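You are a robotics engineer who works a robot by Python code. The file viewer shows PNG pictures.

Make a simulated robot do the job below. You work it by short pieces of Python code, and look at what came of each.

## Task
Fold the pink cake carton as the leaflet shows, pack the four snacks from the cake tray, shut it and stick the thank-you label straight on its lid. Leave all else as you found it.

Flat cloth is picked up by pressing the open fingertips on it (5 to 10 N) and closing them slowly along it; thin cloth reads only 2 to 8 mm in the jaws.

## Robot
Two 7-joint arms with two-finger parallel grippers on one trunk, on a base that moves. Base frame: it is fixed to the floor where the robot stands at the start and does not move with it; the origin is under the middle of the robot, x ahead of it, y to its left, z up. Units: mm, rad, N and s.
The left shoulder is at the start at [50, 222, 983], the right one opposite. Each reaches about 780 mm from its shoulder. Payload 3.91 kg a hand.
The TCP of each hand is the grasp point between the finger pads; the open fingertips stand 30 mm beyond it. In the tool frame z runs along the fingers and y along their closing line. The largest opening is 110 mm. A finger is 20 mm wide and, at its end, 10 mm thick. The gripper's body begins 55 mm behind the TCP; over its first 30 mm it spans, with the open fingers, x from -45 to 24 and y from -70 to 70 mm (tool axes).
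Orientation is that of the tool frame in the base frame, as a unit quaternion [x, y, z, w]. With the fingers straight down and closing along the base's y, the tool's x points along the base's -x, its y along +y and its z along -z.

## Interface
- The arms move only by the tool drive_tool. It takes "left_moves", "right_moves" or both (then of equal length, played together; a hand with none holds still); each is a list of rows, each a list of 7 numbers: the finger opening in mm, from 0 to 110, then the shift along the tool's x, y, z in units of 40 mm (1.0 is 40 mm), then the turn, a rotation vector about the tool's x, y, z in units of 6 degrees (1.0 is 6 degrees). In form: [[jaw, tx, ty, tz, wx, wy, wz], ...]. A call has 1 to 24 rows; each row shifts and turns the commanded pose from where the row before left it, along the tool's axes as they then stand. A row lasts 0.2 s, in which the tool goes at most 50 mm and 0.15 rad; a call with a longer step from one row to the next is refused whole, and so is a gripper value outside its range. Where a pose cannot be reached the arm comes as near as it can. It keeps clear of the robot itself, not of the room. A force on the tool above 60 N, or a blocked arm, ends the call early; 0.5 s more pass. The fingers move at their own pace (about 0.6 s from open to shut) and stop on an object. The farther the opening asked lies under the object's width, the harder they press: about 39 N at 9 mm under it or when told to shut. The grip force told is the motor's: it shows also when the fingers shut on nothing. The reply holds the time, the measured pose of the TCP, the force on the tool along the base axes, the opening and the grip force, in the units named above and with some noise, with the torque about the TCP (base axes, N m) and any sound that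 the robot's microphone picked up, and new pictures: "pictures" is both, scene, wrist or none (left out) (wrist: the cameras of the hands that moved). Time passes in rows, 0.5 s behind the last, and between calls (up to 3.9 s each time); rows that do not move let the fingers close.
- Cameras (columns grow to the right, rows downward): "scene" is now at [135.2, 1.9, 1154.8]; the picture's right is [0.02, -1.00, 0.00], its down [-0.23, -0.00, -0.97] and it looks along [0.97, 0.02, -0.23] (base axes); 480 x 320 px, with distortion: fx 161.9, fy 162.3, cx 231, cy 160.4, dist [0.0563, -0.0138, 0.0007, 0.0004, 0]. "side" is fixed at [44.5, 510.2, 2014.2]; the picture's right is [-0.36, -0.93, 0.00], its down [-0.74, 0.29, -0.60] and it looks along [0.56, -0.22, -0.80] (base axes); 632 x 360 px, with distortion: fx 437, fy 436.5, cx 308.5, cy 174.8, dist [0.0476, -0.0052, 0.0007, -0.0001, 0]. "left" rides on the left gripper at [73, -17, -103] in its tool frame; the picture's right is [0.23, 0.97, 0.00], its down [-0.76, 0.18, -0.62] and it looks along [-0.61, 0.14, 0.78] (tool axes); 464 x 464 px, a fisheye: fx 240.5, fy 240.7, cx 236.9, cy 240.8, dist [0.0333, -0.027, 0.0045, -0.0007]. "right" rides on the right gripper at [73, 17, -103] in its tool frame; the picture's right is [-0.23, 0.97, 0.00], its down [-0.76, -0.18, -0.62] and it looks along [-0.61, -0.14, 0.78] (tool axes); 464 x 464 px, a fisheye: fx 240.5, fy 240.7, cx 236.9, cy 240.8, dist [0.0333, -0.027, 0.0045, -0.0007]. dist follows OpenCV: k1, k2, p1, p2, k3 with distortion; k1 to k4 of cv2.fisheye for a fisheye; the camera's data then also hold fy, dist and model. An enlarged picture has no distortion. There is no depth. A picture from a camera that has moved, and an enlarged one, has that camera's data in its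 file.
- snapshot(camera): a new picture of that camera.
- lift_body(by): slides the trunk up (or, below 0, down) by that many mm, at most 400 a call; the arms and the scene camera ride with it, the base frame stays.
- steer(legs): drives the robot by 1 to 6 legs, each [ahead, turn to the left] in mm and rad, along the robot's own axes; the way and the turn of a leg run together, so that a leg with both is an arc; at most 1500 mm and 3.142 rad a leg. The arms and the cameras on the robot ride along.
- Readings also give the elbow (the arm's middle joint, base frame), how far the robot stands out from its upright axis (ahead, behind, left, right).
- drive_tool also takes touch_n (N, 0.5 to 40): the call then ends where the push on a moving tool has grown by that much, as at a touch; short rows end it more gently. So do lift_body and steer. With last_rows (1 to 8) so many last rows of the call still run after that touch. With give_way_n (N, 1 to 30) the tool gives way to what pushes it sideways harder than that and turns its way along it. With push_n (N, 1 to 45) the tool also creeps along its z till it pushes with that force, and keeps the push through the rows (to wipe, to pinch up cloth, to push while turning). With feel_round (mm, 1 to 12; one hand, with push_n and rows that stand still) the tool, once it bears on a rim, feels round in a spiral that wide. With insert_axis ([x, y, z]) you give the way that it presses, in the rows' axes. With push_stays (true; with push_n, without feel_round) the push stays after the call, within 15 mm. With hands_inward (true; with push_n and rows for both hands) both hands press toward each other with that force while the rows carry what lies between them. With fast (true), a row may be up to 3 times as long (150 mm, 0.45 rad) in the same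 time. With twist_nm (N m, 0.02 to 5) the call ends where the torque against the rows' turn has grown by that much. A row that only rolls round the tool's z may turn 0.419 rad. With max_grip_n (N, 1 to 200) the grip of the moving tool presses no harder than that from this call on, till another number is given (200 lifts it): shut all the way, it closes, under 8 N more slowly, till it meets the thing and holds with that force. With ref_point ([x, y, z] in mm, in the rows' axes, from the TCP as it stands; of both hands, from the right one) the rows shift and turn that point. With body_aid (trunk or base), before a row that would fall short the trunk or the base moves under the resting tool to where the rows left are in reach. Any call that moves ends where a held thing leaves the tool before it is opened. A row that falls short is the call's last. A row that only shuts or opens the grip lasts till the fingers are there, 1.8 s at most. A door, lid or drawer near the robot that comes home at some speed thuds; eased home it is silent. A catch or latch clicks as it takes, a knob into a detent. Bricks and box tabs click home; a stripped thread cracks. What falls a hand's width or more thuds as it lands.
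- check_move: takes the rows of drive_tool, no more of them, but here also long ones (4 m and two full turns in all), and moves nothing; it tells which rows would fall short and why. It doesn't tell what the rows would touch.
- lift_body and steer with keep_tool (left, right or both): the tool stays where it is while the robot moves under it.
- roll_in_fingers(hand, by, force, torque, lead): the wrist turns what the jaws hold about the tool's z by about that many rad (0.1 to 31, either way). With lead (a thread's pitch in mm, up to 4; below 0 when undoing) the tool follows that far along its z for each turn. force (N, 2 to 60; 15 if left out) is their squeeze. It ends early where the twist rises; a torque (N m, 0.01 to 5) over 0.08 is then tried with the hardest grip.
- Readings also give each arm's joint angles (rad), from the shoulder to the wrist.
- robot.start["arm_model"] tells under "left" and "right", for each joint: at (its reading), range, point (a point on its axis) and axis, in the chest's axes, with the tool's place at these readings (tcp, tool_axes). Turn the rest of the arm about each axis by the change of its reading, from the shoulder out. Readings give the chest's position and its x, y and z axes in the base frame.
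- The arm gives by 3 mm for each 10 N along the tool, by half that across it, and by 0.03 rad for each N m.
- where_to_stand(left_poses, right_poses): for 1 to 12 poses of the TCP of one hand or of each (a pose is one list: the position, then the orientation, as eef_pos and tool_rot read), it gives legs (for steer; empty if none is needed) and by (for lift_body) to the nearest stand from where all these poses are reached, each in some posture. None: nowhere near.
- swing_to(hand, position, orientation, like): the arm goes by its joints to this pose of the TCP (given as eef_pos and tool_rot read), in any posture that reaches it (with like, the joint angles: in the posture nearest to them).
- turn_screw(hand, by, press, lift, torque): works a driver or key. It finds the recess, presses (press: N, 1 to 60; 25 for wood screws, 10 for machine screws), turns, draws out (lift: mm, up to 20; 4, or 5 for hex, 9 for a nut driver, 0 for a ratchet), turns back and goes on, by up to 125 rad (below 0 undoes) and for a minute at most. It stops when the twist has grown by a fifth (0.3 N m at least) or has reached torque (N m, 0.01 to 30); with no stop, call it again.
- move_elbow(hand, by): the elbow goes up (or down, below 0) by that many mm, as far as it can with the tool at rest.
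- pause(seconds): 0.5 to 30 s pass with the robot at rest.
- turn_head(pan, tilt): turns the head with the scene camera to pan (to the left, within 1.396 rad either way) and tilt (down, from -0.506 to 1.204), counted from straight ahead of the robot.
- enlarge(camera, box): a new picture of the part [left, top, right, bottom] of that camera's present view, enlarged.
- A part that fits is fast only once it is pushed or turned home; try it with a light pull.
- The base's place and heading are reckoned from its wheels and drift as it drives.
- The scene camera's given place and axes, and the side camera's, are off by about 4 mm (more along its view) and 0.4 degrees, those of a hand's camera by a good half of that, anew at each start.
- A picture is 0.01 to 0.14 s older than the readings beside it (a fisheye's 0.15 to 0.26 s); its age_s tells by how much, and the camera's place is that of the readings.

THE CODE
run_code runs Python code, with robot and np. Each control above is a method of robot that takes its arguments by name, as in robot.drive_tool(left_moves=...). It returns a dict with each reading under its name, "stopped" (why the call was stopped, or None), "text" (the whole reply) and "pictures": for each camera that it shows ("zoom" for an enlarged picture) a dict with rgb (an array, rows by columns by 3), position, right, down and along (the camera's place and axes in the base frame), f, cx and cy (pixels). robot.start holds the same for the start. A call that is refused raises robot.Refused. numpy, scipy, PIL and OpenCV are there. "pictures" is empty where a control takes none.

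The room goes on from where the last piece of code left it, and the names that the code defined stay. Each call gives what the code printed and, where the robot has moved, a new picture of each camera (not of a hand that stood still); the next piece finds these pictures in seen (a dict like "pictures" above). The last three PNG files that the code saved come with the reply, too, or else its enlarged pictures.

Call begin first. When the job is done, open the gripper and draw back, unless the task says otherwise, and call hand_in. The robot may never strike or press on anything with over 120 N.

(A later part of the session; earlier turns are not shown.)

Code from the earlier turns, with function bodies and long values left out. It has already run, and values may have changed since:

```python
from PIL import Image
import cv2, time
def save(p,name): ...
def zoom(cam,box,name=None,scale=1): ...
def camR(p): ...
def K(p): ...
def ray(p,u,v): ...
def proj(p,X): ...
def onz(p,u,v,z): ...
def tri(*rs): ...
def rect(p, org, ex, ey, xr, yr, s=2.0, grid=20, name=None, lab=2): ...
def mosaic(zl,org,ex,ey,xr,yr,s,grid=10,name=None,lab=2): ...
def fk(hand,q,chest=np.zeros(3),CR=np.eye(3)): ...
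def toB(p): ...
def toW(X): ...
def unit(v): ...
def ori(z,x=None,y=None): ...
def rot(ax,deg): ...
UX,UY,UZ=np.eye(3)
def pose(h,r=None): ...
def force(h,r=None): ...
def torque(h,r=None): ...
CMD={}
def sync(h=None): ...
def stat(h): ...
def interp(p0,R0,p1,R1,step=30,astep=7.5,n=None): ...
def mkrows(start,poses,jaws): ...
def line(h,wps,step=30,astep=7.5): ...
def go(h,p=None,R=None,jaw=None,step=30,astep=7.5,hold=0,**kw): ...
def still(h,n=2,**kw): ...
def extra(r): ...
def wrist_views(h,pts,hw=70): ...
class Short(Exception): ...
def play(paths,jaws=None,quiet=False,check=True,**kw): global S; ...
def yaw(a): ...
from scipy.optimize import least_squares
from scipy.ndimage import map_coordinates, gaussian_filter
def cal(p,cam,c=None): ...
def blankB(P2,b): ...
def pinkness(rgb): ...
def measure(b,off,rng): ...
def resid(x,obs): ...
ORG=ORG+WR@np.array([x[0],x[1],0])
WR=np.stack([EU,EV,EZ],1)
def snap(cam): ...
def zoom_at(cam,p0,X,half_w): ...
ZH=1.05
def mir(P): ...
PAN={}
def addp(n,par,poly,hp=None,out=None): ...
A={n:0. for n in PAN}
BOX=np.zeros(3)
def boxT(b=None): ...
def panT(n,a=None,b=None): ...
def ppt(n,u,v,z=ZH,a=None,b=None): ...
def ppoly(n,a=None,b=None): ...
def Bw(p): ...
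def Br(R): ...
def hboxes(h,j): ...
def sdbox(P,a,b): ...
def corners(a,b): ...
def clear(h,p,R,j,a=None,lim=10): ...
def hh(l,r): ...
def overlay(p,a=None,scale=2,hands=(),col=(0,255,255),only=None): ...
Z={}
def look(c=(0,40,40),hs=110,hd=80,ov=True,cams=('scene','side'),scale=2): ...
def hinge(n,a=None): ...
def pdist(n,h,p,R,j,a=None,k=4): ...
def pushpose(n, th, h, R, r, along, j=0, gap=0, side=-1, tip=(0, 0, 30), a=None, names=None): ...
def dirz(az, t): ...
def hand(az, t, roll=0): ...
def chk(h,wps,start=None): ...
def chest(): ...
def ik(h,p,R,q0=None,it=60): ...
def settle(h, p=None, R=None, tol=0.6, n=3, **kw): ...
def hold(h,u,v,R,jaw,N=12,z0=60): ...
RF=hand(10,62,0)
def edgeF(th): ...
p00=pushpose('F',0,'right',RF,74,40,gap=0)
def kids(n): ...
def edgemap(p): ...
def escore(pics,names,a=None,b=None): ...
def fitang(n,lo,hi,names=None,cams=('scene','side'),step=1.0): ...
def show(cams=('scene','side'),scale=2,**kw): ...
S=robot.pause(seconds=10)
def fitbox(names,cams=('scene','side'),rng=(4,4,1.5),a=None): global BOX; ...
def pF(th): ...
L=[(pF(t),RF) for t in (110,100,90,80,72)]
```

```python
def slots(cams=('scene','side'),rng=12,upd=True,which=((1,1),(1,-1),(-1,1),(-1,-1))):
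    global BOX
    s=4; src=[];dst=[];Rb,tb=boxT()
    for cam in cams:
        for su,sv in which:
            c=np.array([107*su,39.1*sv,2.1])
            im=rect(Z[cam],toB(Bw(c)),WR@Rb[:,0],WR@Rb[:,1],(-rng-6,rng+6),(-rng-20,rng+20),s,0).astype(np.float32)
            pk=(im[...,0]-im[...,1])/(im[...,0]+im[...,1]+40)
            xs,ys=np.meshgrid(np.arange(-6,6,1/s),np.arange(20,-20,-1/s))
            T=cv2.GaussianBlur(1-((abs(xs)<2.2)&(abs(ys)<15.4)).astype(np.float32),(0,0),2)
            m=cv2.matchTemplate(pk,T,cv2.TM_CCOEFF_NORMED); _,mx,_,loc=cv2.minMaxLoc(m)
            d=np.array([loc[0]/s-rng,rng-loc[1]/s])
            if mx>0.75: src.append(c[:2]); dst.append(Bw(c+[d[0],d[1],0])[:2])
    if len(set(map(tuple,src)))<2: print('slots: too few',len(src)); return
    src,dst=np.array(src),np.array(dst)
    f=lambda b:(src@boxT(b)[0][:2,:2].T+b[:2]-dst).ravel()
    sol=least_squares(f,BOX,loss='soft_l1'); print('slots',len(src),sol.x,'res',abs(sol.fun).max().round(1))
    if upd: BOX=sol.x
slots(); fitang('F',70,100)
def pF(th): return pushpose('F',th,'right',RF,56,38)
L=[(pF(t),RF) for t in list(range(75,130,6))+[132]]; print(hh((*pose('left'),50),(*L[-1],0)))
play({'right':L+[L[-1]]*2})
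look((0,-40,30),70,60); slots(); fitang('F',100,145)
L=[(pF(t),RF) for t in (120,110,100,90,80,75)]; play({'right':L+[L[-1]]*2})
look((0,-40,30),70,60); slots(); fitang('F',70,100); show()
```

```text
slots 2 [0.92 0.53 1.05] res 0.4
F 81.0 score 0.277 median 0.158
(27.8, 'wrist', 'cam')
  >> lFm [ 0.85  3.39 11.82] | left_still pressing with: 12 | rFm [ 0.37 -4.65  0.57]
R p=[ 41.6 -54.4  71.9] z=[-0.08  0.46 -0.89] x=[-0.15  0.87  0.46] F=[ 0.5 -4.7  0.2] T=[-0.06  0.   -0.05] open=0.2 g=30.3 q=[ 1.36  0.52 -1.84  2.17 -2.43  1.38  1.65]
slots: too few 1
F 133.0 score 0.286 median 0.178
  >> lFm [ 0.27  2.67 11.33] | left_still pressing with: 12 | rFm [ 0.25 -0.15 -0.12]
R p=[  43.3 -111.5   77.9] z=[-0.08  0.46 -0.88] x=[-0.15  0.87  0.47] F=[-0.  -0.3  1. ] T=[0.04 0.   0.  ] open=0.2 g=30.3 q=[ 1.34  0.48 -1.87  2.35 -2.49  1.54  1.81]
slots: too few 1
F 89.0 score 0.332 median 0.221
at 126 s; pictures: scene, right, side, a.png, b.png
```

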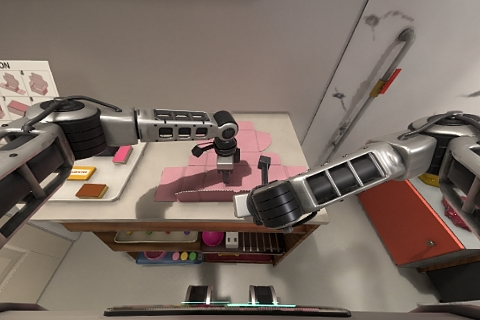

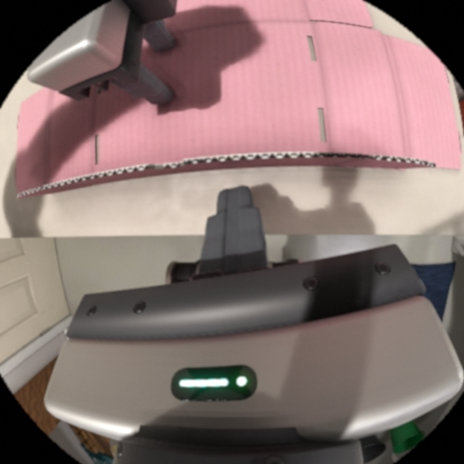

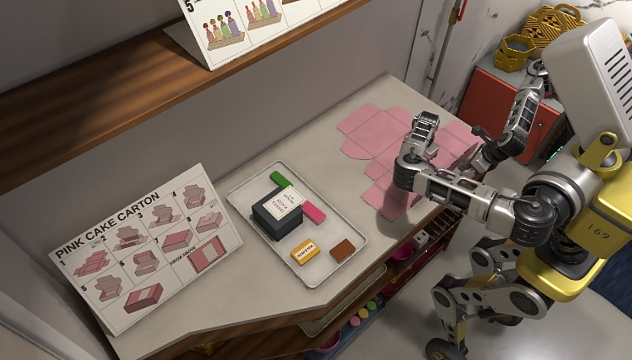

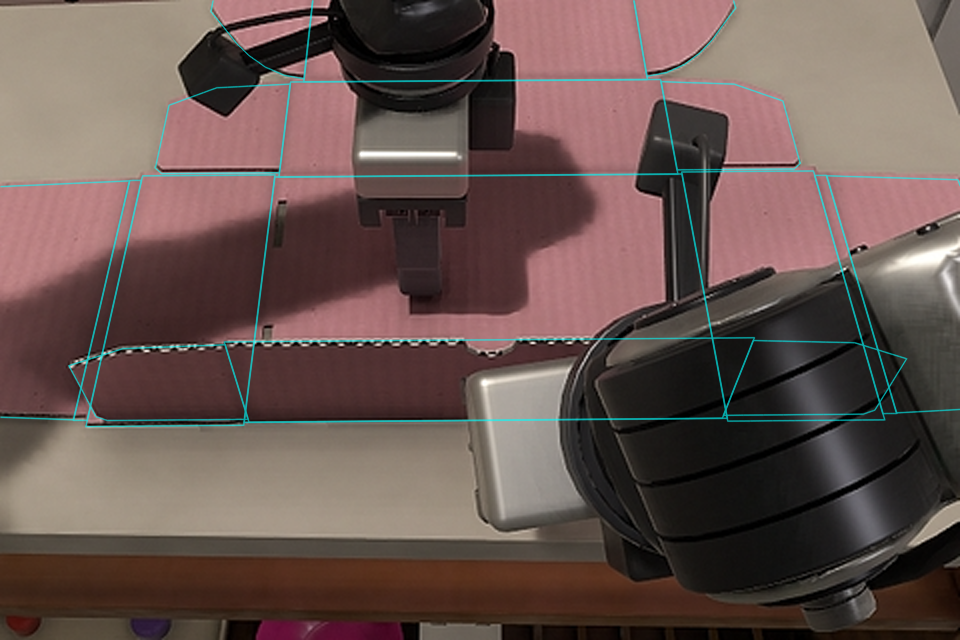

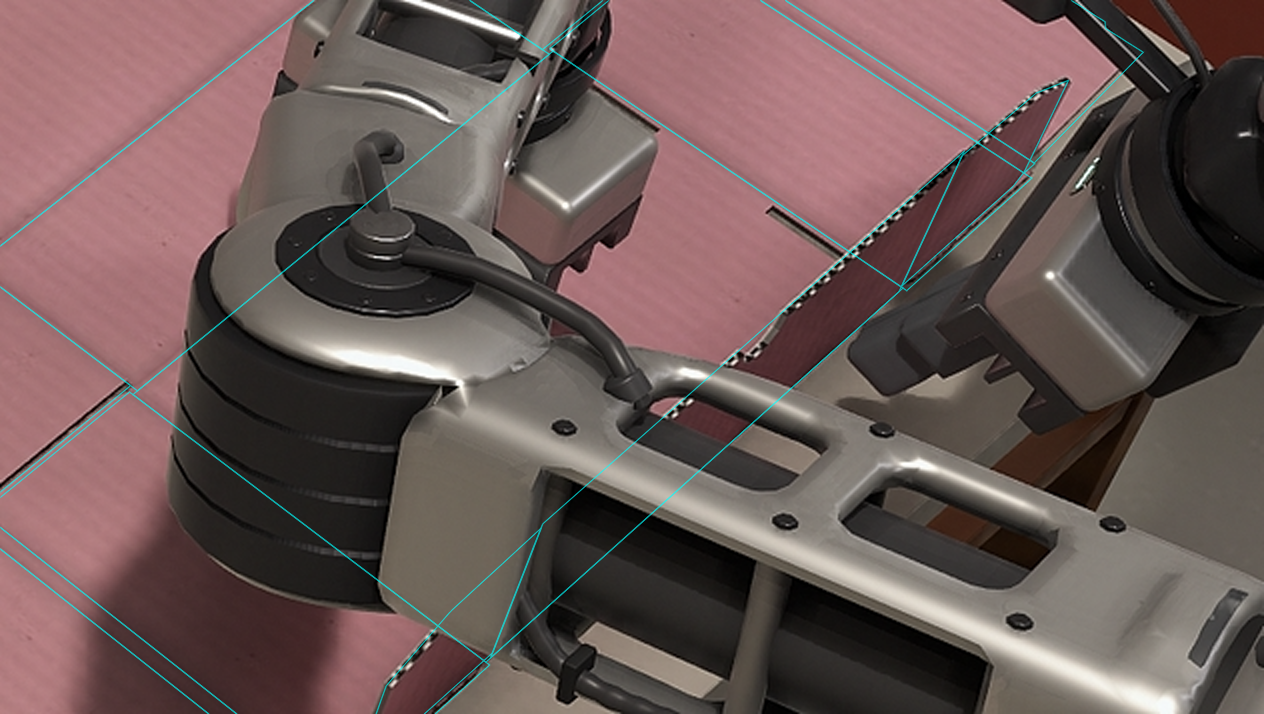

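```python
def unhold(h,d=50):
    sync(h); go(h,CMD[h][0]-CMD[h][1][:,2]*d,quiet=True); sync(h)
play({'right':line('right',[([60,-115,130],RF),([170,-20,150],yaw(-130)),([230,90,130],yaw(-90))])})
unhold('left',70)
S=robot.lift_body(by=-60); sync()
go('left',[-15,40,90],yaw(0),jaw=100)
look((0,40,30),100,75); slots(); fitang('F',80,100)
hold('left',-15,42,yaw(0),100,N=16,z0=30)
R0=Br(yaw(-90)); 
go('right',Bw([196,105,45]),R0); settle('right',Bw([195,105,34]),R0)
go('right',Bw([195,105,26]),step=0.7,touch_n=2.5)
Z['right']=snap('right'); show(('right',))
```

```text
>> left_still pressing with: 12
R p=[231.4  89.2 127.5] z=[-0.01  0.   -1.  ] x=[-1.   -0.    0.01] F=[-0.3  0.4 -0.9] T=[0.04 0.02 0.02] open=0.2 g=30.5 q=[ 1.56  0.74 -1.71  1.42 -1.55  1.42 -0.89]
L p=[-15.3  40.   90.3] z=[-0. -0. -1.] x=[ 0.01 -1.    0.  ] F=[ 0.4 -0.1  0.5] T=[ 0.01 -0.    0.  ] open=99.6 g=0.0 q=[ 1.55  0.2  -1.63  1.39  1.56 -1.51  1.2 ]
slots 2 [0.31 0.64 0.72] res 0.1
F 89.0 score 0.478 median 0.328
L p=[-14.9  41.3  34.1] z=[ 0.01  0.   -1.  ] x=[ 0. -1. -0.] F=[0.4 0.9 0.3] T=[0.   0.03 0.04] open=99.6 g=0.1 q=[ 1.48  0.19 -1.7   1.36  1.52 -1.4   1.18]
  >> lFm [-2.36 -1.65 14.07] | left_still pressing with: 16 | rFm [-0.02 -0.07  0.02]
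L p=[-14.6  42.3  32.5] z=[-0.  0. -1.] x=[-0. -1. -0.] F=[-2.1 -1.8 16.1] T=[-0.09  0.28  0.02] open=99.6 g=0.5 q=[ 1.48  0.18 -1.7   1.35  1.51 -1.41  1.18]
  >> left_still pressing with: 16
R p=[195.6 106.8  42.9] z=[-0.   -0.01 -1.  ] x=[-1.   -0.02  0.  ] F=[-0.2  0.2 -0.3] T=[ 0.    0.03 -0.05] open=0.2 g=30.6 q=[ 1.52  0.6  -1.71  1.29 -1.56  1.4  -0.89]
  >> left_still pressing with: 16
  >> left_still pressing with: 16
  >> left_still pressing with: 16
R p=[192.3 107.4  35. ] z=[ 0.01 -0.   -1.  ] x=[-1.   -0.02 -0.01] F=[ 0.   0.3 -0.1] T=[0.01 0.03 0.02] open=0.2 g=30.3 q=[ 1.5   0.59 -1.72  1.28 -1.58  1.38 -0.89]
  >> left_still pressing with: 16 | stopped in row 11 (right hand): the force on the tool changed by as much as was asked; the commanded pose now lies on the row's line, as far along as the tool got
R p=[194.6 109.5  30.1] z=[ 0.01 -0.   -1.  ] x=[-1.   -0.01 -0.01] F=[ 0.3 -0.4  1.7] T=[-0.02  0.02  0.  ] open=0.2 g=30.5 q=[ 1.49  0.59 -1.72  1.27 -1.58  1.38 -0.9 ]
at 144 s; pictures: scene, right, left, side, b.png, a.png
```

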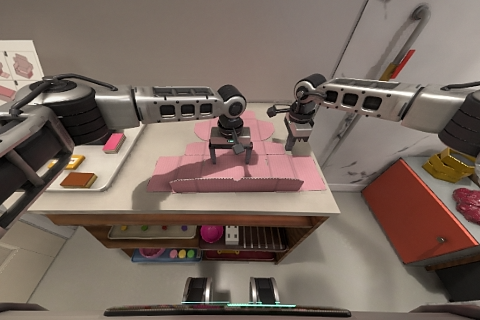

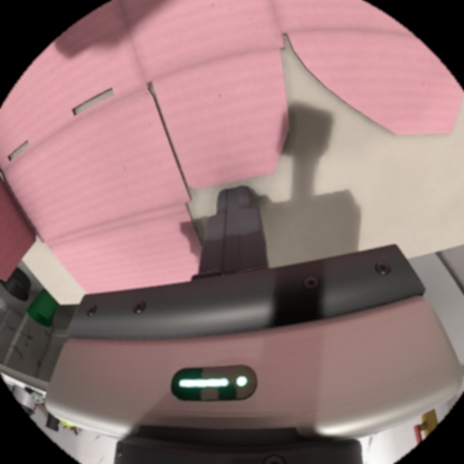

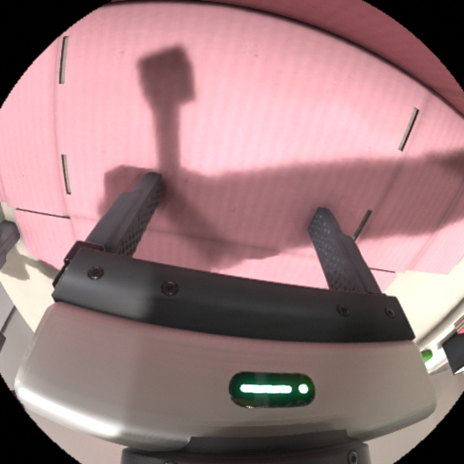

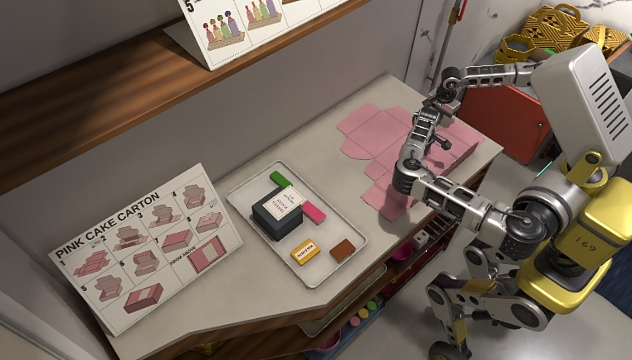

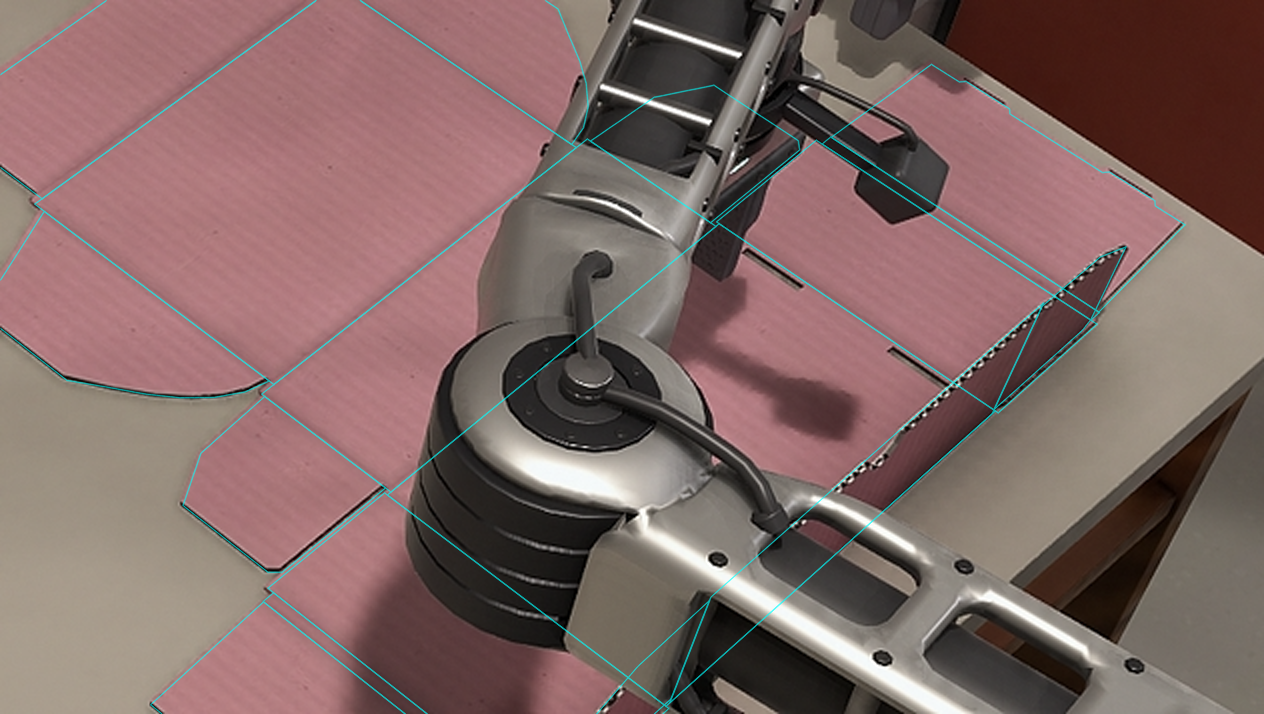

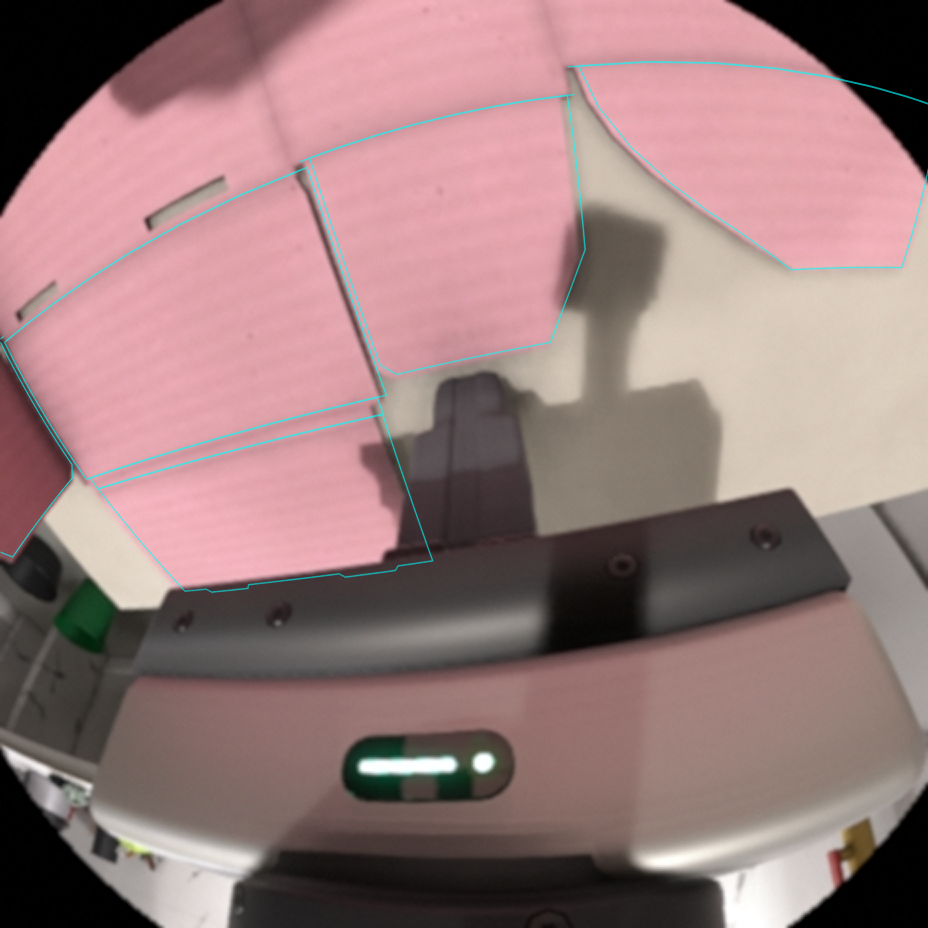

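```python
eu=boxT()[0][:,0]
go('right',CMD['right'][0]-eu*5+[0,0,0.0],step=1.0,hold=2)
for i in range(4):
    go('right',CMD['right'][0]-eu*1.0,hold=3)
    if (np.array(S['right_mean force'])@WR)[0]>3.5: break
pE=CMD['right'][0].copy()
def arcE(th): 
    t=np.radians(th); return pE+eu*69.6*(np.cos(t)-1)+UZ*69.6*np.sin(t)
L=[(arcE(t),R0) for t in (1,2,3,5,7,10,13,16)]
play({'right':L+[L[-1]]*3})
look((140,100,20),45,40,ov=False)
```

```text
>> lFm [-2.58 -1.75 15.37] | left_still pressing with: 16 | rFm [ 0.73 -0.03  0.4 ]
R p=[190.  107.8  28.4] z=[ 0.01 -0.   -1.  ] x=[-1.   -0.01 -0.01] F=[ 0.6 -0.2  0.6] T=[-0.02 -0.02  0.02] open=0.2 g=30.2 q=[ 1.49  0.58 -1.72  1.27 -1.58  1.38 -0.88]
  >> lFm [-2.6  -1.72 15.69] | left_still pressing with: 16 | rFm [ 1.69 -0.62  0.78]
R p=[189.7 107.8  28.4] z=[ 0.01 -0.   -1.  ] x=[-1.   -0.01 -0.01] F=[ 1.6 -0.6  1.4] T=[-0.04  0.01  0.04] open=0.2 g=30.2 q=[ 1.49  0.58 -1.72  1.27 -1.58  1.38 -0.88]
  >> lFm [-2.96 -1.69 15.79] | left_still pressing with: 16 | rFm [ 4.37 -0.92  1.01]
R p=[189.6 107.8  28.4] z=[ 0.01  0.   -1.  ] x=[-1.   -0.01 -0.01] F=[ 4.7 -1.8  1.2] T=[-0.01 -0.09 -0.03] open=0.2 g=30.8 q=[ 1.49  0.57 -1.72  1.27 -1.58  1.38 -0.88]
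  >> lFm [-2.49 -1.37 15.43] | left_still pressing with: 16 | rFm [-0.21 -0.21  0.38]
R p=[184.1 107.9  48.2] z=[ 0. -0. -1.] x=[-1.   -0.01 -0.  ] F=[ 0.2 -1.1 -1.2] T=[-0.03 -0.01  0.02] open=0.2 g=30.2 q=[ 1.52  0.58 -1.7   1.29 -1.57  1.41 -0.87]
at 150 s; pictures: scene, right, side, a.png, b.png
```

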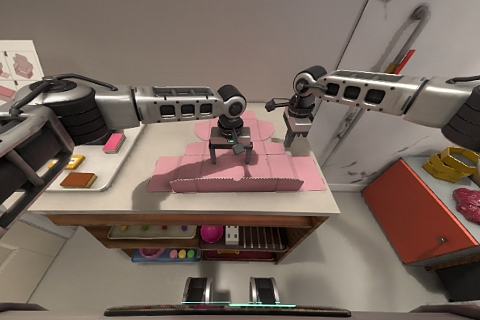

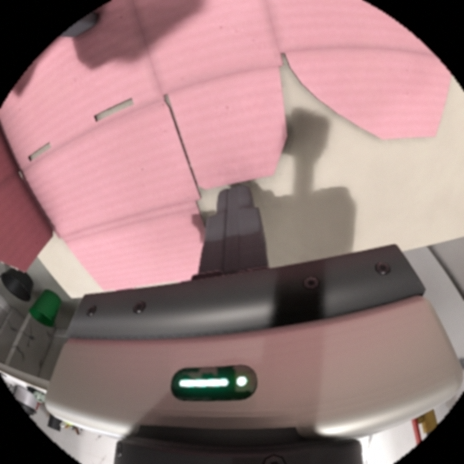

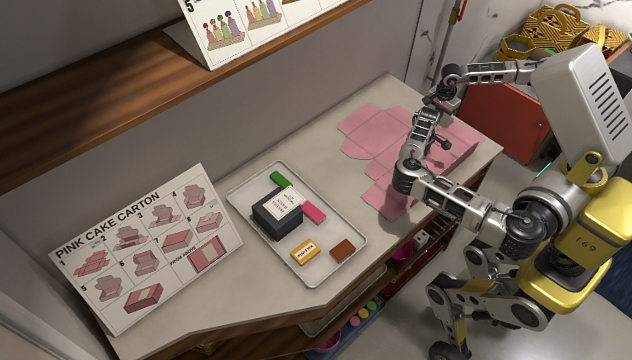

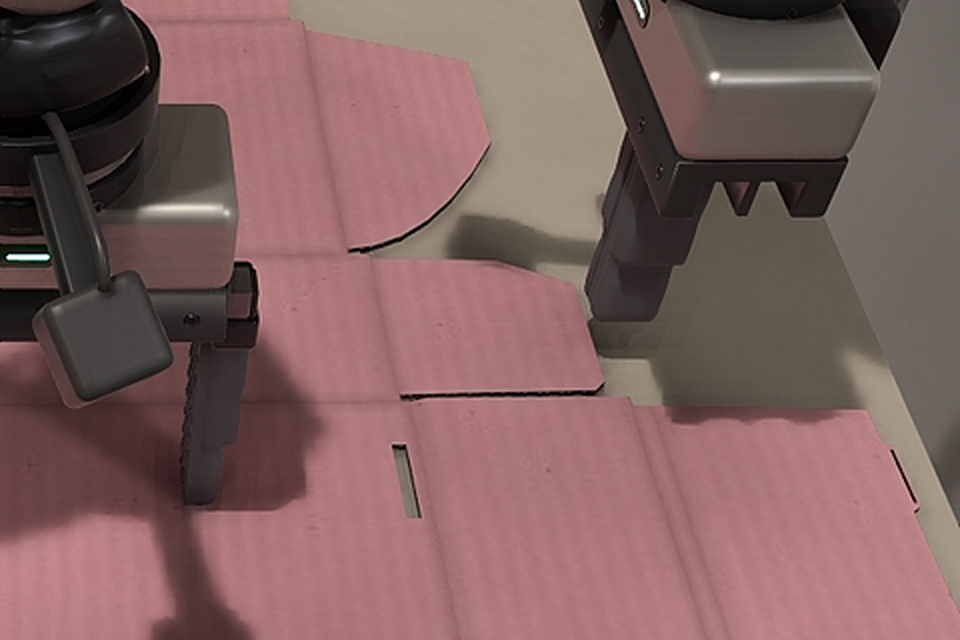

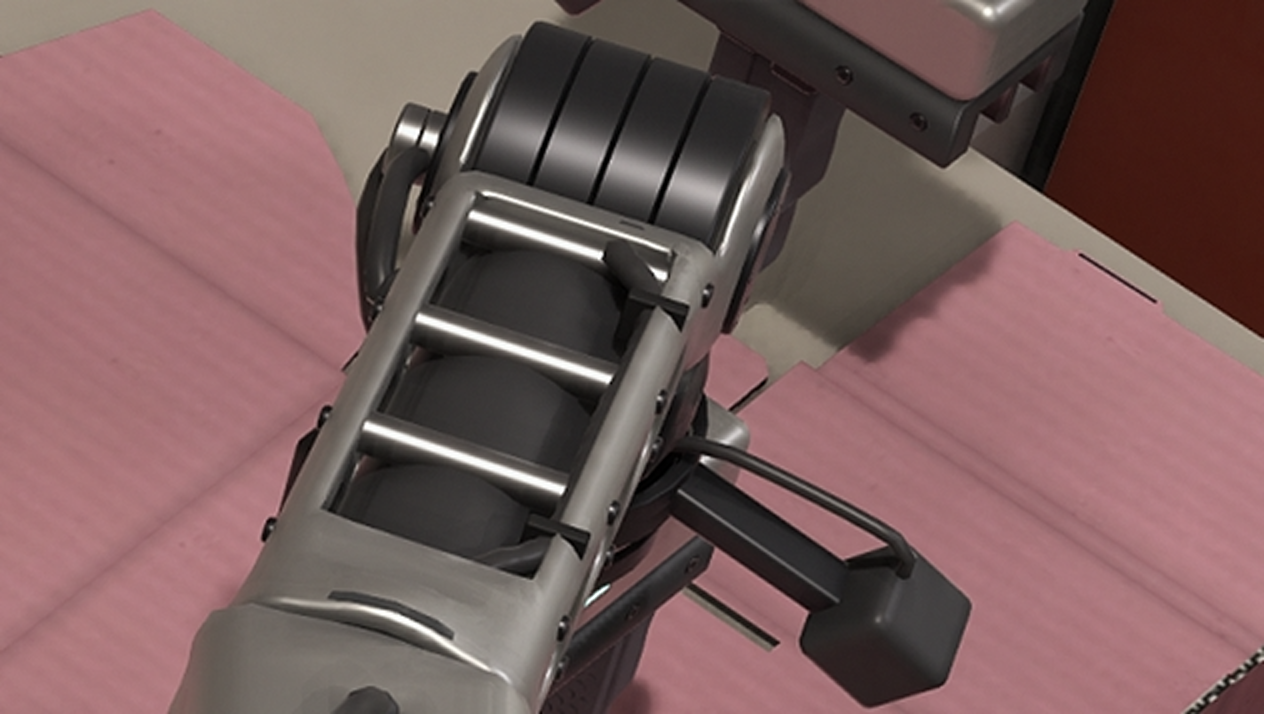

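```python
def tipzoom(h,hw=35,off=(0,0,30)):
    p,R=pose(h); return zoom_at(h,snap(h),toB(p+R@np.array(off,float)),hw)
def sheet(ims,name,cols=3):
    ims=[i['rgb'] if isinstance(i,dict) else i for i in ims]
    while len(ims)%cols: ims.append(np.zeros_like(ims[0]))
    Image.fromarray(np.vstack([np.hstack(ims[i:i+cols]) for i in range(0,len(ims),cols)])).save(name)
def mf(h): return np.array(S[h+'_mean force'])@WR
sync('right')
go('right',Bw([194,105,36]),R0)
go('right',Bw([194,105,24]),step=0.7,touch_n=4)
still('right',3)
ims=[tipzoom('right')]
for i in range(9):
    go('right',CMD['right'][0]-eu*(2.5 if i==0 else 1.0),hold=3)
    if mf('right')[0]>6: break
ims.append(tipzoom('right'))
for i in range(4):
    go('right',CMD['right'][0]+UZ*1.5,hold=3); ims.append(tipzoom('right'))
sheet(ims,'a.png')
```

```text
>> left_still pressing with: 16
R p=[193.3 109.3  36.1] z=[ 0. -0. -1.] x=[-1.   -0.01 -0.  ] F=[ 0.5 -0.8 -0.2] T=[0.01 0.02 0.03] open=0.2 g=30.1 q=[ 1.5   0.59 -1.71  1.28 -1.57  1.39 -0.89]
  >> left_still pressing with: 16 | stopped in row 14 (right hand): the force on the tool changed by as much as was asked; the commanded pose now lies on the row's line, as far along as the tool got
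R p=[193.  109.8  29.6] z=[ 0. -0. -1.] x=[-1.   -0.01 -0.  ] F=[ 1.  -1.1  2. ] T=[-0.01 -0.01  0.02] open=0.2 g=30.3 q=[ 1.49  0.59 -1.71  1.27 -1.58  1.38 -0.89]
  >> lFm [-2.25 -1.61 15.49] | left_still pressing with: 16 | rFm [ 0.21 -0.55  0.84]
R p=[193.  109.9  29.6] z=[ 0. -0. -1.] x=[-1.   -0.01 -0.  ] F=[ 1.3 -1.6  0.6] T=[ 0.01 -0.04  0.01] open=0.2 g=30.1 q=[ 1.49  0.59 -1.71  1.27 -1.58  1.38 -0.89]
  >> lFm [-2.51 -1.68 15.7 ] | left_still pressing with: 16 | rFm [ 0.48 -0.11  0.63]
R p=[190.5 108.6  31.3] z=[ 0. -0. -1.] x=[-1.   -0.01 -0.  ] F=[ 1.  -0.4  0.6] T=[-0.03 -0.01 -0.02] open=0.2 g=30.1 q=[ 1.49  0.58 -1.71  1.27 -1.58  1.38 -0.89]
  >> lFm [-2.35 -1.21 15.39] | left_still pressing with: 16 | rFm [ 0.66 -0.57  0.66]
R p=[190.7 108.5  29.4] z=[ 0. -0. -1.] x=[-1.   -0.01 -0.  ] F=[1.  0.6 1.3] T=[-0.01 -0.01  0.  ] open=0.2 g=30.7 q=[ 1.49  0.58 -1.71  1.27 -1.58  1.38 -0.89]
  >> lFm [-2.24 -1.86 15.46] | left_still pressing with: 16 | rFm [ 1.38 -0.72  0.55]
R p=[189.7 108.4  30.6] z=[ 0. -0. -1.] x=[-1.   -0.01 -0.  ] F=[ 0.7 -0.5  0.4] T=[-0.02 -0.11 -0.01] open=0.2 g=29.7 q=[ 1.49  0.58 -1.71  1.27 -1.58  1.38 -0.89]
  >> lFm [-2.49 -1.86 15.3 ] | left_still pressing with: 16 | rFm [2.67 1.29 0.56]
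R p=[189.6 108.2  30.6] z=[ 0. -0. -1.] x=[-1.   -0.01 -0.  ] F=[2.9 0.8 0.3] T=[ 0.03 -0.09  0.02] open=0.2 g=29.8 q=[ 1.49  0.58 -1.71  1.27 -1.58  1.38 -0.88]
  >> lFm [-2.62 -1.54 15.56] | left_still pressing with: 16 | rFm [ 4.03 -0.9   0.9 ]
R p=[189.6 108.2  30.6] z=[ 0.  0. -1.] x=[-1.   -0.01  0.  ] F=[ 4.3 -0.1  1.2] T=[-0.01 -0.1   0.04] open=0.2 g=30.3 q=[ 1.49  0.58 -1.71  1.27 -1.58  1.37 -0.88]
  >> lFm [-2.38 -2.04 15.38] | left_still pressing with: 16 | rFm [ 5.91 -1.22  1.55]
R p=[189.5 108.3  30.6] z=[ 0. -0. -1.] x=[-1.   -0.01 -0.  ] F=[ 5.4 -1.4  1.6] T=[ 0.01 -0.14  0.01] open=0.2 g=30.6 q=[ 1.49  0.58 -1.71  1.27 -1.58  1.38 -0.88]
  >> lFm [-3.19 -1.86 15.83] | left_still pressing with: 16 | rFm [ 6.96 -0.91  1.45]
R p=[189.4 108.4  30.7] z=[ 0.  0. -1.] x=[-1.   -0.01 -0.  ] F=[ 7.5 -0.4  2.6] T=[-0.01 -0.22  0.02] open=0.2 g=30.0 q=[ 1.49  0.58 -1.71  1.27 -1.59  1.38 -0.88]
  >> lFm [-3.27 -2.03 15.67] | left_still pressing with: 16 | rFm [ 7.2   0.05 -0.19]
R p=[189.3 108.6  30.9] z=[ 0.01  0.   -1.  ] x=[-1.   -0.01 -0.01] F=[ 7.2  1.3 -0.8] T=[ 0.1  -0.17  0.  ] open=0.2 g=30.2 q=[ 1.49  0.58 -1.71  1.27 -1.59  1.38 -0.87]
  >> lFm [-3.03 -1.94 16.15] | left_still pressing with: 16 | rFm [ 7.44  1.42 -0.03]
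R p=[188.3 108.2  32. ] z=[ 0.  0. -1.] x=[-1.   -0.01 -0.  ] F=[7.1 1.2 0.6] T=[ 0.03 -0.2  -0.07] open=0.2 g=30.8 q=[ 1.49  0.58 -1.71  1.28 -1.59  1.38 -0.87]
  >> lFm [-2.96 -2.22 15.87] | left_still pressing with: 16 | rFm [ 7.32  1.65 -0.27]
R p=[188.1 108.7  33.3] z=[ 0.  0. -1.] x=[-1.   -0.01 -0.  ] F=[ 7.7  1.2 -0.2] T=[ 0.05 -0.21 -0.04] open=0.2 g=30.4 q=[ 1.49  0.58 -1.71  1.28 -1.59  1.38 -0.87]
  >> lFm [-2.94 -1.96 16.18] | left_still pressing with: 16 | rFm [7.14 2.13 0.35]
R p=[188.  108.2  35.7] z=[ 0.  0. -1.] x=[-1.   -0.01 -0.  ] F=[7.2 2.  0.1] T=[ 0.06 -0.2  -0.04] open=0.2 g=30.1 q=[ 1.5   0.58 -1.71  1.28 -1.58  1.39 -0.87]
at 164 s; pictures: scene, right, side, a.png
```

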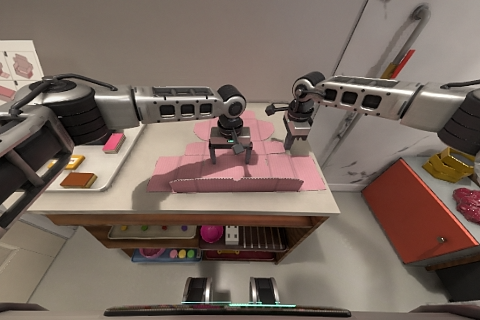

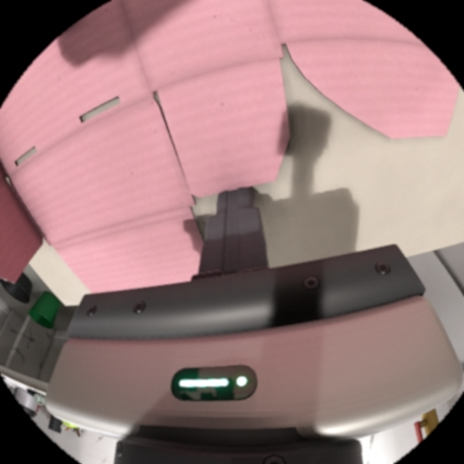

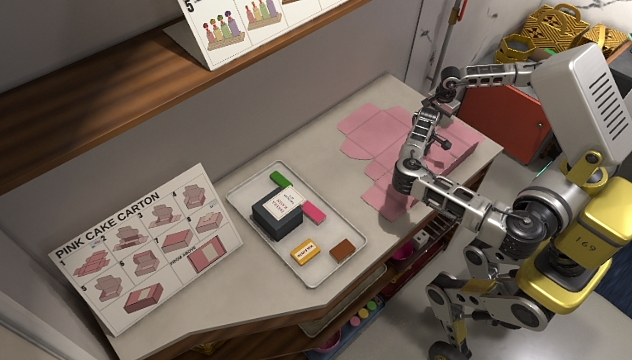

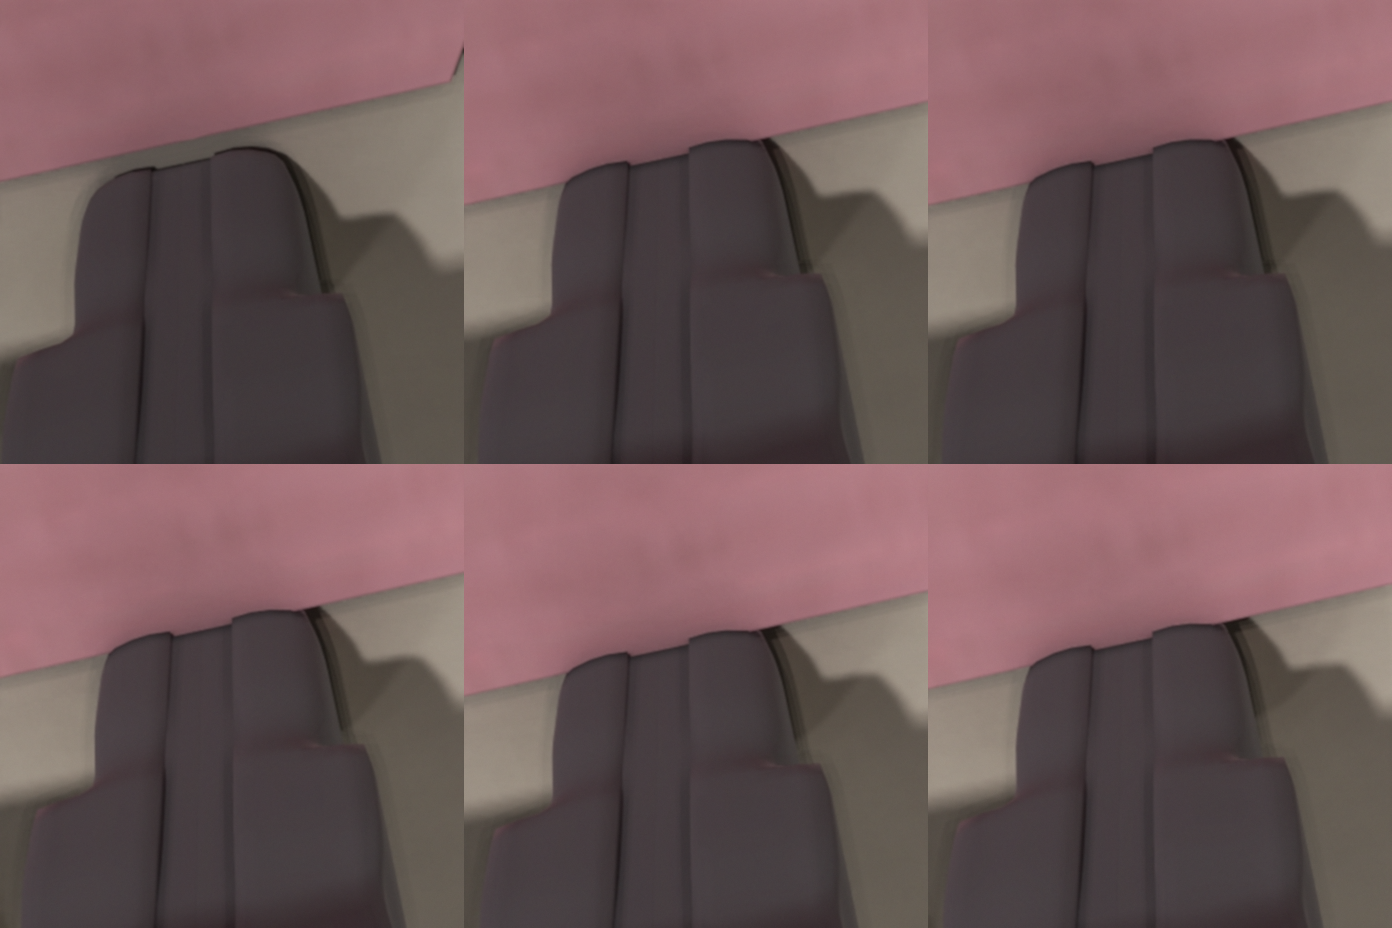

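```python
pE=CMD['right'][0].copy(); t0=np.radians(4.5)
def arcE(th): 
    t=np.radians(th); return pE+eu*69.6*(np.cos(t)-np.cos(t0))+UZ*69.6*(np.sin(t)-np.sin(t0))
for seg in ([6,7.5,9],[11,13,15],[18,21,24]):
    L=[(arcE(t),R0) for t in seg]
    play({'right':L+[L[-1]]*3})
    if np.linalg.norm(mf('right'))<1.5: break
look((140,100,20),45,40,ov=False,cams=('scene',))
```

```text
>> lFm [-3.54 -1.58 15.56] | left_still pressing with: 16 | rFm [ 6.57 -0.41  0.6 ]
R p=[187.3 108.4  42.3] z=[ 0.  0. -1.] x=[-1.   -0.01 -0.  ] F=[6.7 0.9 0.4] T=[-0.01 -0.21  0.03] open=0.2 g=30.1 q=[ 1.51  0.58 -1.7   1.28 -1.58  1.4  -0.87]
  >> lFm [-3.02 -1.83 15.34] | left_still pressing with: 16 | rFm [6.32 0.6  0.92]
R p=[185.1 108.1  47.9] z=[ 0.  0. -1.] x=[-1.   -0.01 -0.  ] F=[5.8 0.8 1.1] T=[-0.   -0.17  0.04] open=0.2 g=30.6 q=[ 1.52  0.58 -1.7   1.29 -1.57  1.41 -0.87]
  >> lFm [-2.85 -1.48 15.39] | left_still pressing with: 16 | rFm [4.88 0.89 1.49]
R p=[181.5 108.4  59.9] z=[ 0.  0. -1.] x=[-1.   -0.01 -0.  ] F=[5.4 1.  1.7] T=[ 0.01 -0.12  0.03] open=0.2 g=30.3 q=[ 1.54  0.58 -1.69  1.3  -1.57  1.43 -0.85]
at 168 s; pictures: scene, right, side, a.png
```

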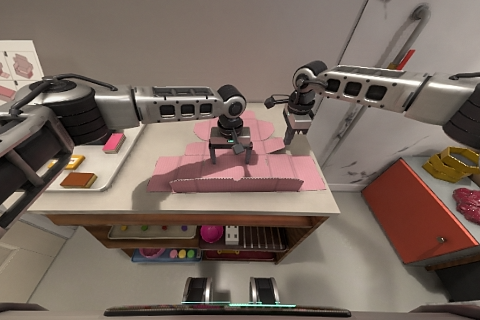

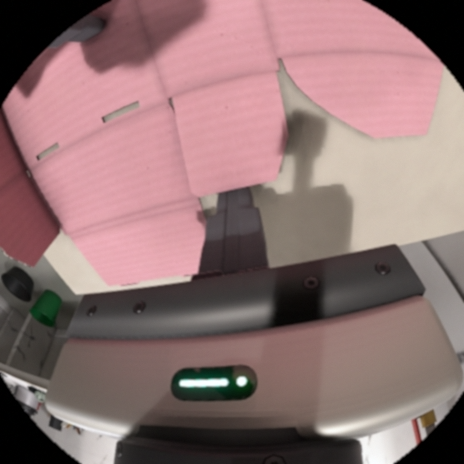

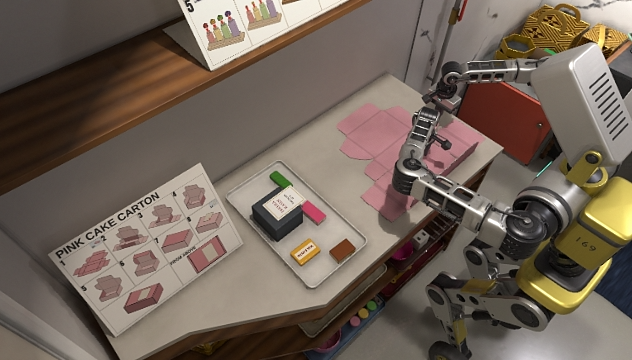

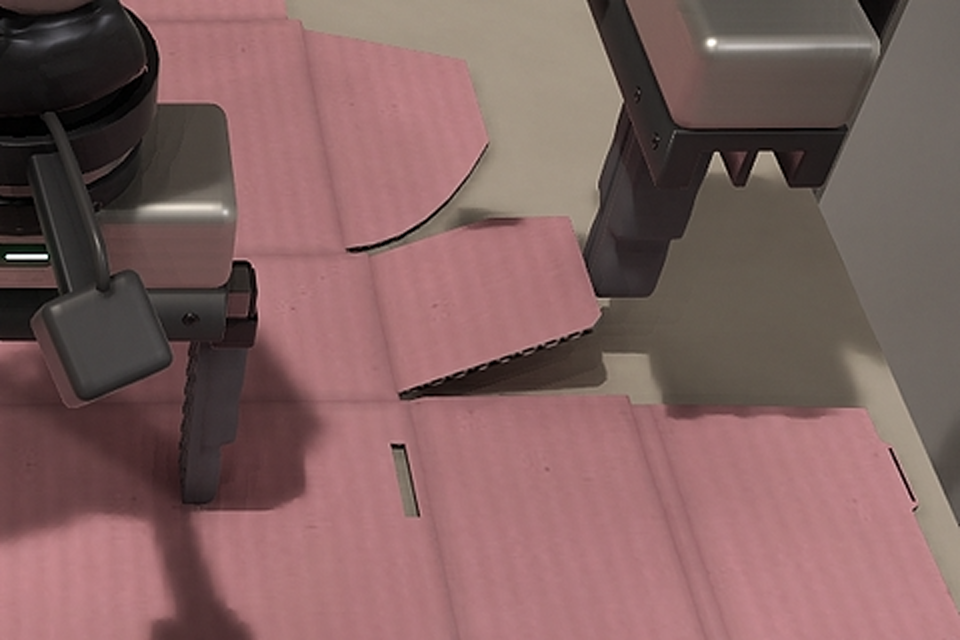

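```python
L=[(arcE(t),R0) for t in (27,30,33,36)]
play({'right':L+[L[-1]]*2})
p1=CMD['right'][0].copy()
pt=pushpose('eBR',58,'right',R0,40,106); print(p1,pt)
pt=Bw([110.7+69.6*np.cos(np.radians(58))+1+10,106,66])
go('right',pt,step=4,hold=3)
look((140,100,20),45,40,ov=False,cams=('scene',)); fitang('eBR',30,75,cams=('scene',))
go('right',Bw([195,106,66]),step=6)
go('right',Bw([215,106,110]))
look((140,100,20),45,40,ov=False,cams=('scene',)); fitang('eBR',10,60,cams=('scene',)); show(('scene',))
```

```text
>> lFm [-2.54 -1.87 15.43] | left_still pressing with: 16 | rFm [ 1.62 -0.09  0.  ]
R p=[173.2 109.2  71.4] z=[-0.01  0.   -1.  ] x=[-1.   -0.01  0.01] F=[1.5 0.2 0. ] T=[-0.01 -0.03  0.04] open=0.2 g=29.9 q=[ 1.55  0.56 -1.68  1.3  -1.55  1.45 -0.84]
[171.43 109.58  71.05] [157.64 108.62  48.24]
  >> lFm [-2.45 -1.44 15.43] | left_still pressing with: 16 | rFm [1.37 0.29 0.85]
R p=[158.5 107.5  66.7] z=[-0.01  0.   -1.  ] x=[-1.   -0.01  0.01] F=[ 0.9 -0.  -0.3] T=[-0.01 -0.01 -0.01] open=0.2 g=30.1 q=[ 1.54  0.53 -1.68  1.3  -1.56  1.44 -0.81]
eBR 62.0 score 0.383 median 0.184
  >> left_still pressing with: 16
R p=[195.1 107.1  66.2] z=[-0.01  0.   -1.  ] x=[-1.   -0.01  0.01] F=[ 0.3 -0.1 -0.9] T=[ 0.01 -0.03 -0.03] open=0.2 g=30.8 q=[ 1.54  0.62 -1.68  1.31 -1.56  1.44 -0.88]
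  >> left_still pressing with: 16
R p=[214.6 106.3 110. ] z=[-0.01  0.   -1.  ] x=[-1.   -0.01  0.01] F=[0.1 0.3 0.1] T=[ 0.02 -0.02 -0.04] open=0.2 g=30.2 q=[ 1.61  0.67 -1.65  1.32 -1.52  1.53 -0.92]
eBR 36.0 score 0.454 median 0.247
at 173 s; pictures: scene, right, side, a.png
```

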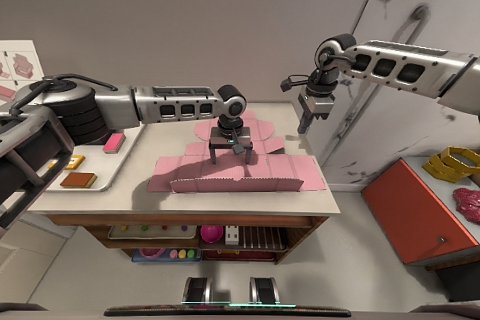

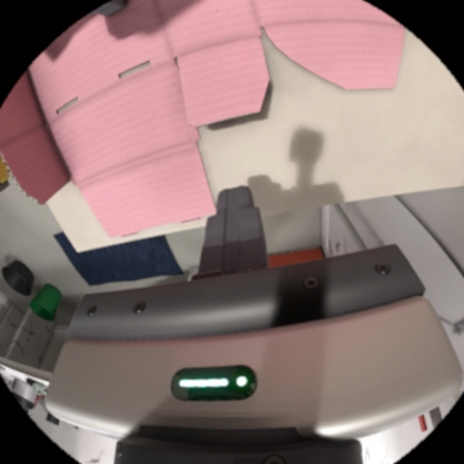

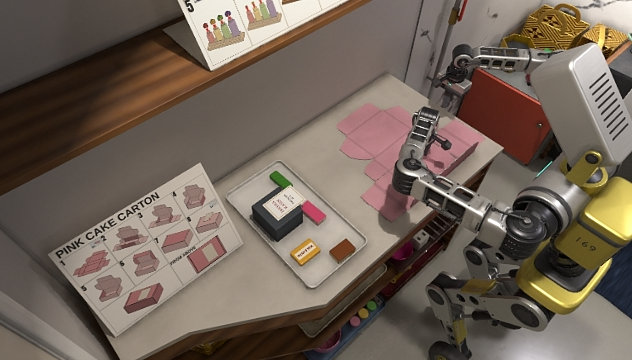

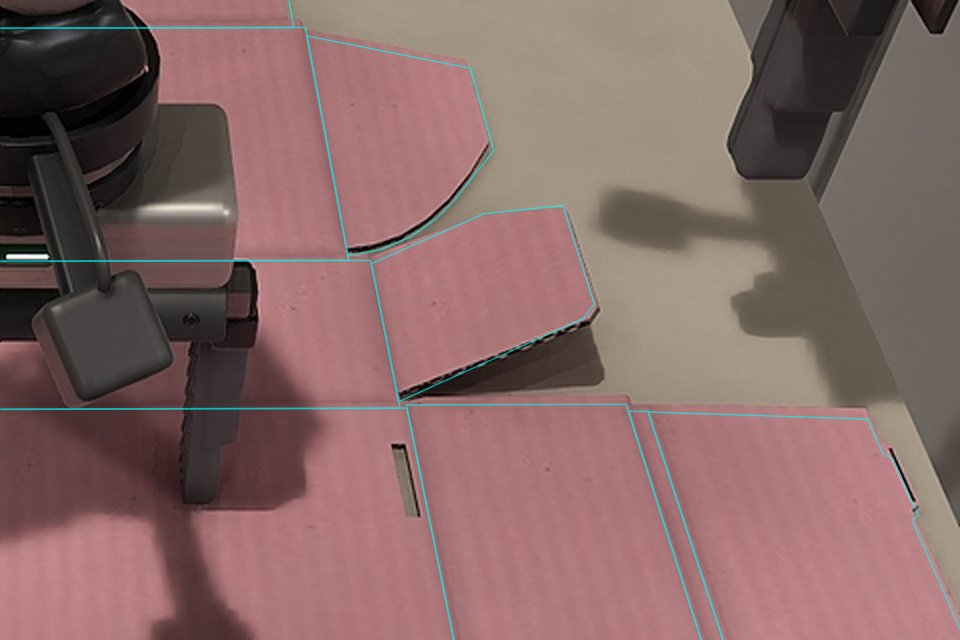

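```python
look((0,40,30),100,75,cams=('scene',)); slots(cams=('scene',)); 
look((140,100,20),45,40,ov=False,cams=('scene',)); fitang('eBR',20,50,cams=('scene',))
def pinch(n,tip,d,xside,a=None):
    # tip: flat coords of the fingertips' middle; d: flat direction of the fingers; xside: flat direction of the camera side
    Rn,t=panT(n,a); R=ori(Rn@np.array([*d,0.]),x=Rn@np.array([*xside,0.]))
    return Rn@np.array([*tip,ZH])+t-R[:,2]*30,R
def ikpath(h,L,j=0,aa=None,q=None,lim=8):
    for i,(p,R) in enumerate(L):
        q,e,el,wr=ik(h,p,R,q); print(i,p.round(0),q,round(e,3),'el',el.round(0),'wr',wr.round(0),clear(h,p,R,j,aa[i] if aa else None,lim))
dg=np.radians(16)
def pB(th,e=None): return pinch('eBR',(146,111),(-np.cos(dg),-np.sin(dg)),(0,1),{'B':th,'eBR':A['eBR'] if e is None else e})
ths=[0,20,45,70,90]
ikpath('right',[pB(t) for t in ths],12,[{'B':t} for t in ths])
p,R=pB(0); print(chk('right',[(p-R[:,2]*60+[0,-20,20],R),(p,R)]+[pB(t) for t in ths[1:]]))
```

```text
slots 2 [0.95 0.03 1.46] res 0.1
eBR 34.0 score 0.51 median 0.269
0 [162. 123.  37.] [ 1.28  0.21 -1.39  0.07 -0.84  1.82 -0.33] 0.028 el [ 284. -104.  216.] wr [311. 174. 142.] {'eBR': (4.9, 'tip+'), 'table': (6.0, 'tip+')}
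1 [162. 108.  50.] [ 1.3   0.21 -1.41  0.03 -0.8   1.77 -0.62] 0.187 el [251. -95. 225.] wr [320. 175. 149.] {'eBR': (4.9, 'fin+')}
2 [163.  85.  58.] [ 1.27  0.25 -1.44  0.03 -0.66  1.72 -1.02] 0.438 el [262. -99. 216.] wr [342. 166. 133.] {'eBR': (4.9, 'tip-')}
3 [163.  60.  56.] [ 1.16  0.3  -1.43  0.03 -0.4   1.69 -1.54] 0.629 el [ 277. -113.  187.] wr [370. 137.  76.] {'eBR': (4.9, 'fin-')}
4 [164.  42.  46.] [ 1.01  0.32 -1.42  0.03 -0.11  1.7  -2.04] 0.691 el [ 282. -134.  149.] wr [381.  96.   4.] {'eBR': (4.9, 'tip-')}
every row is in reach
at 173 s; pictures: scene, side, a.png
```

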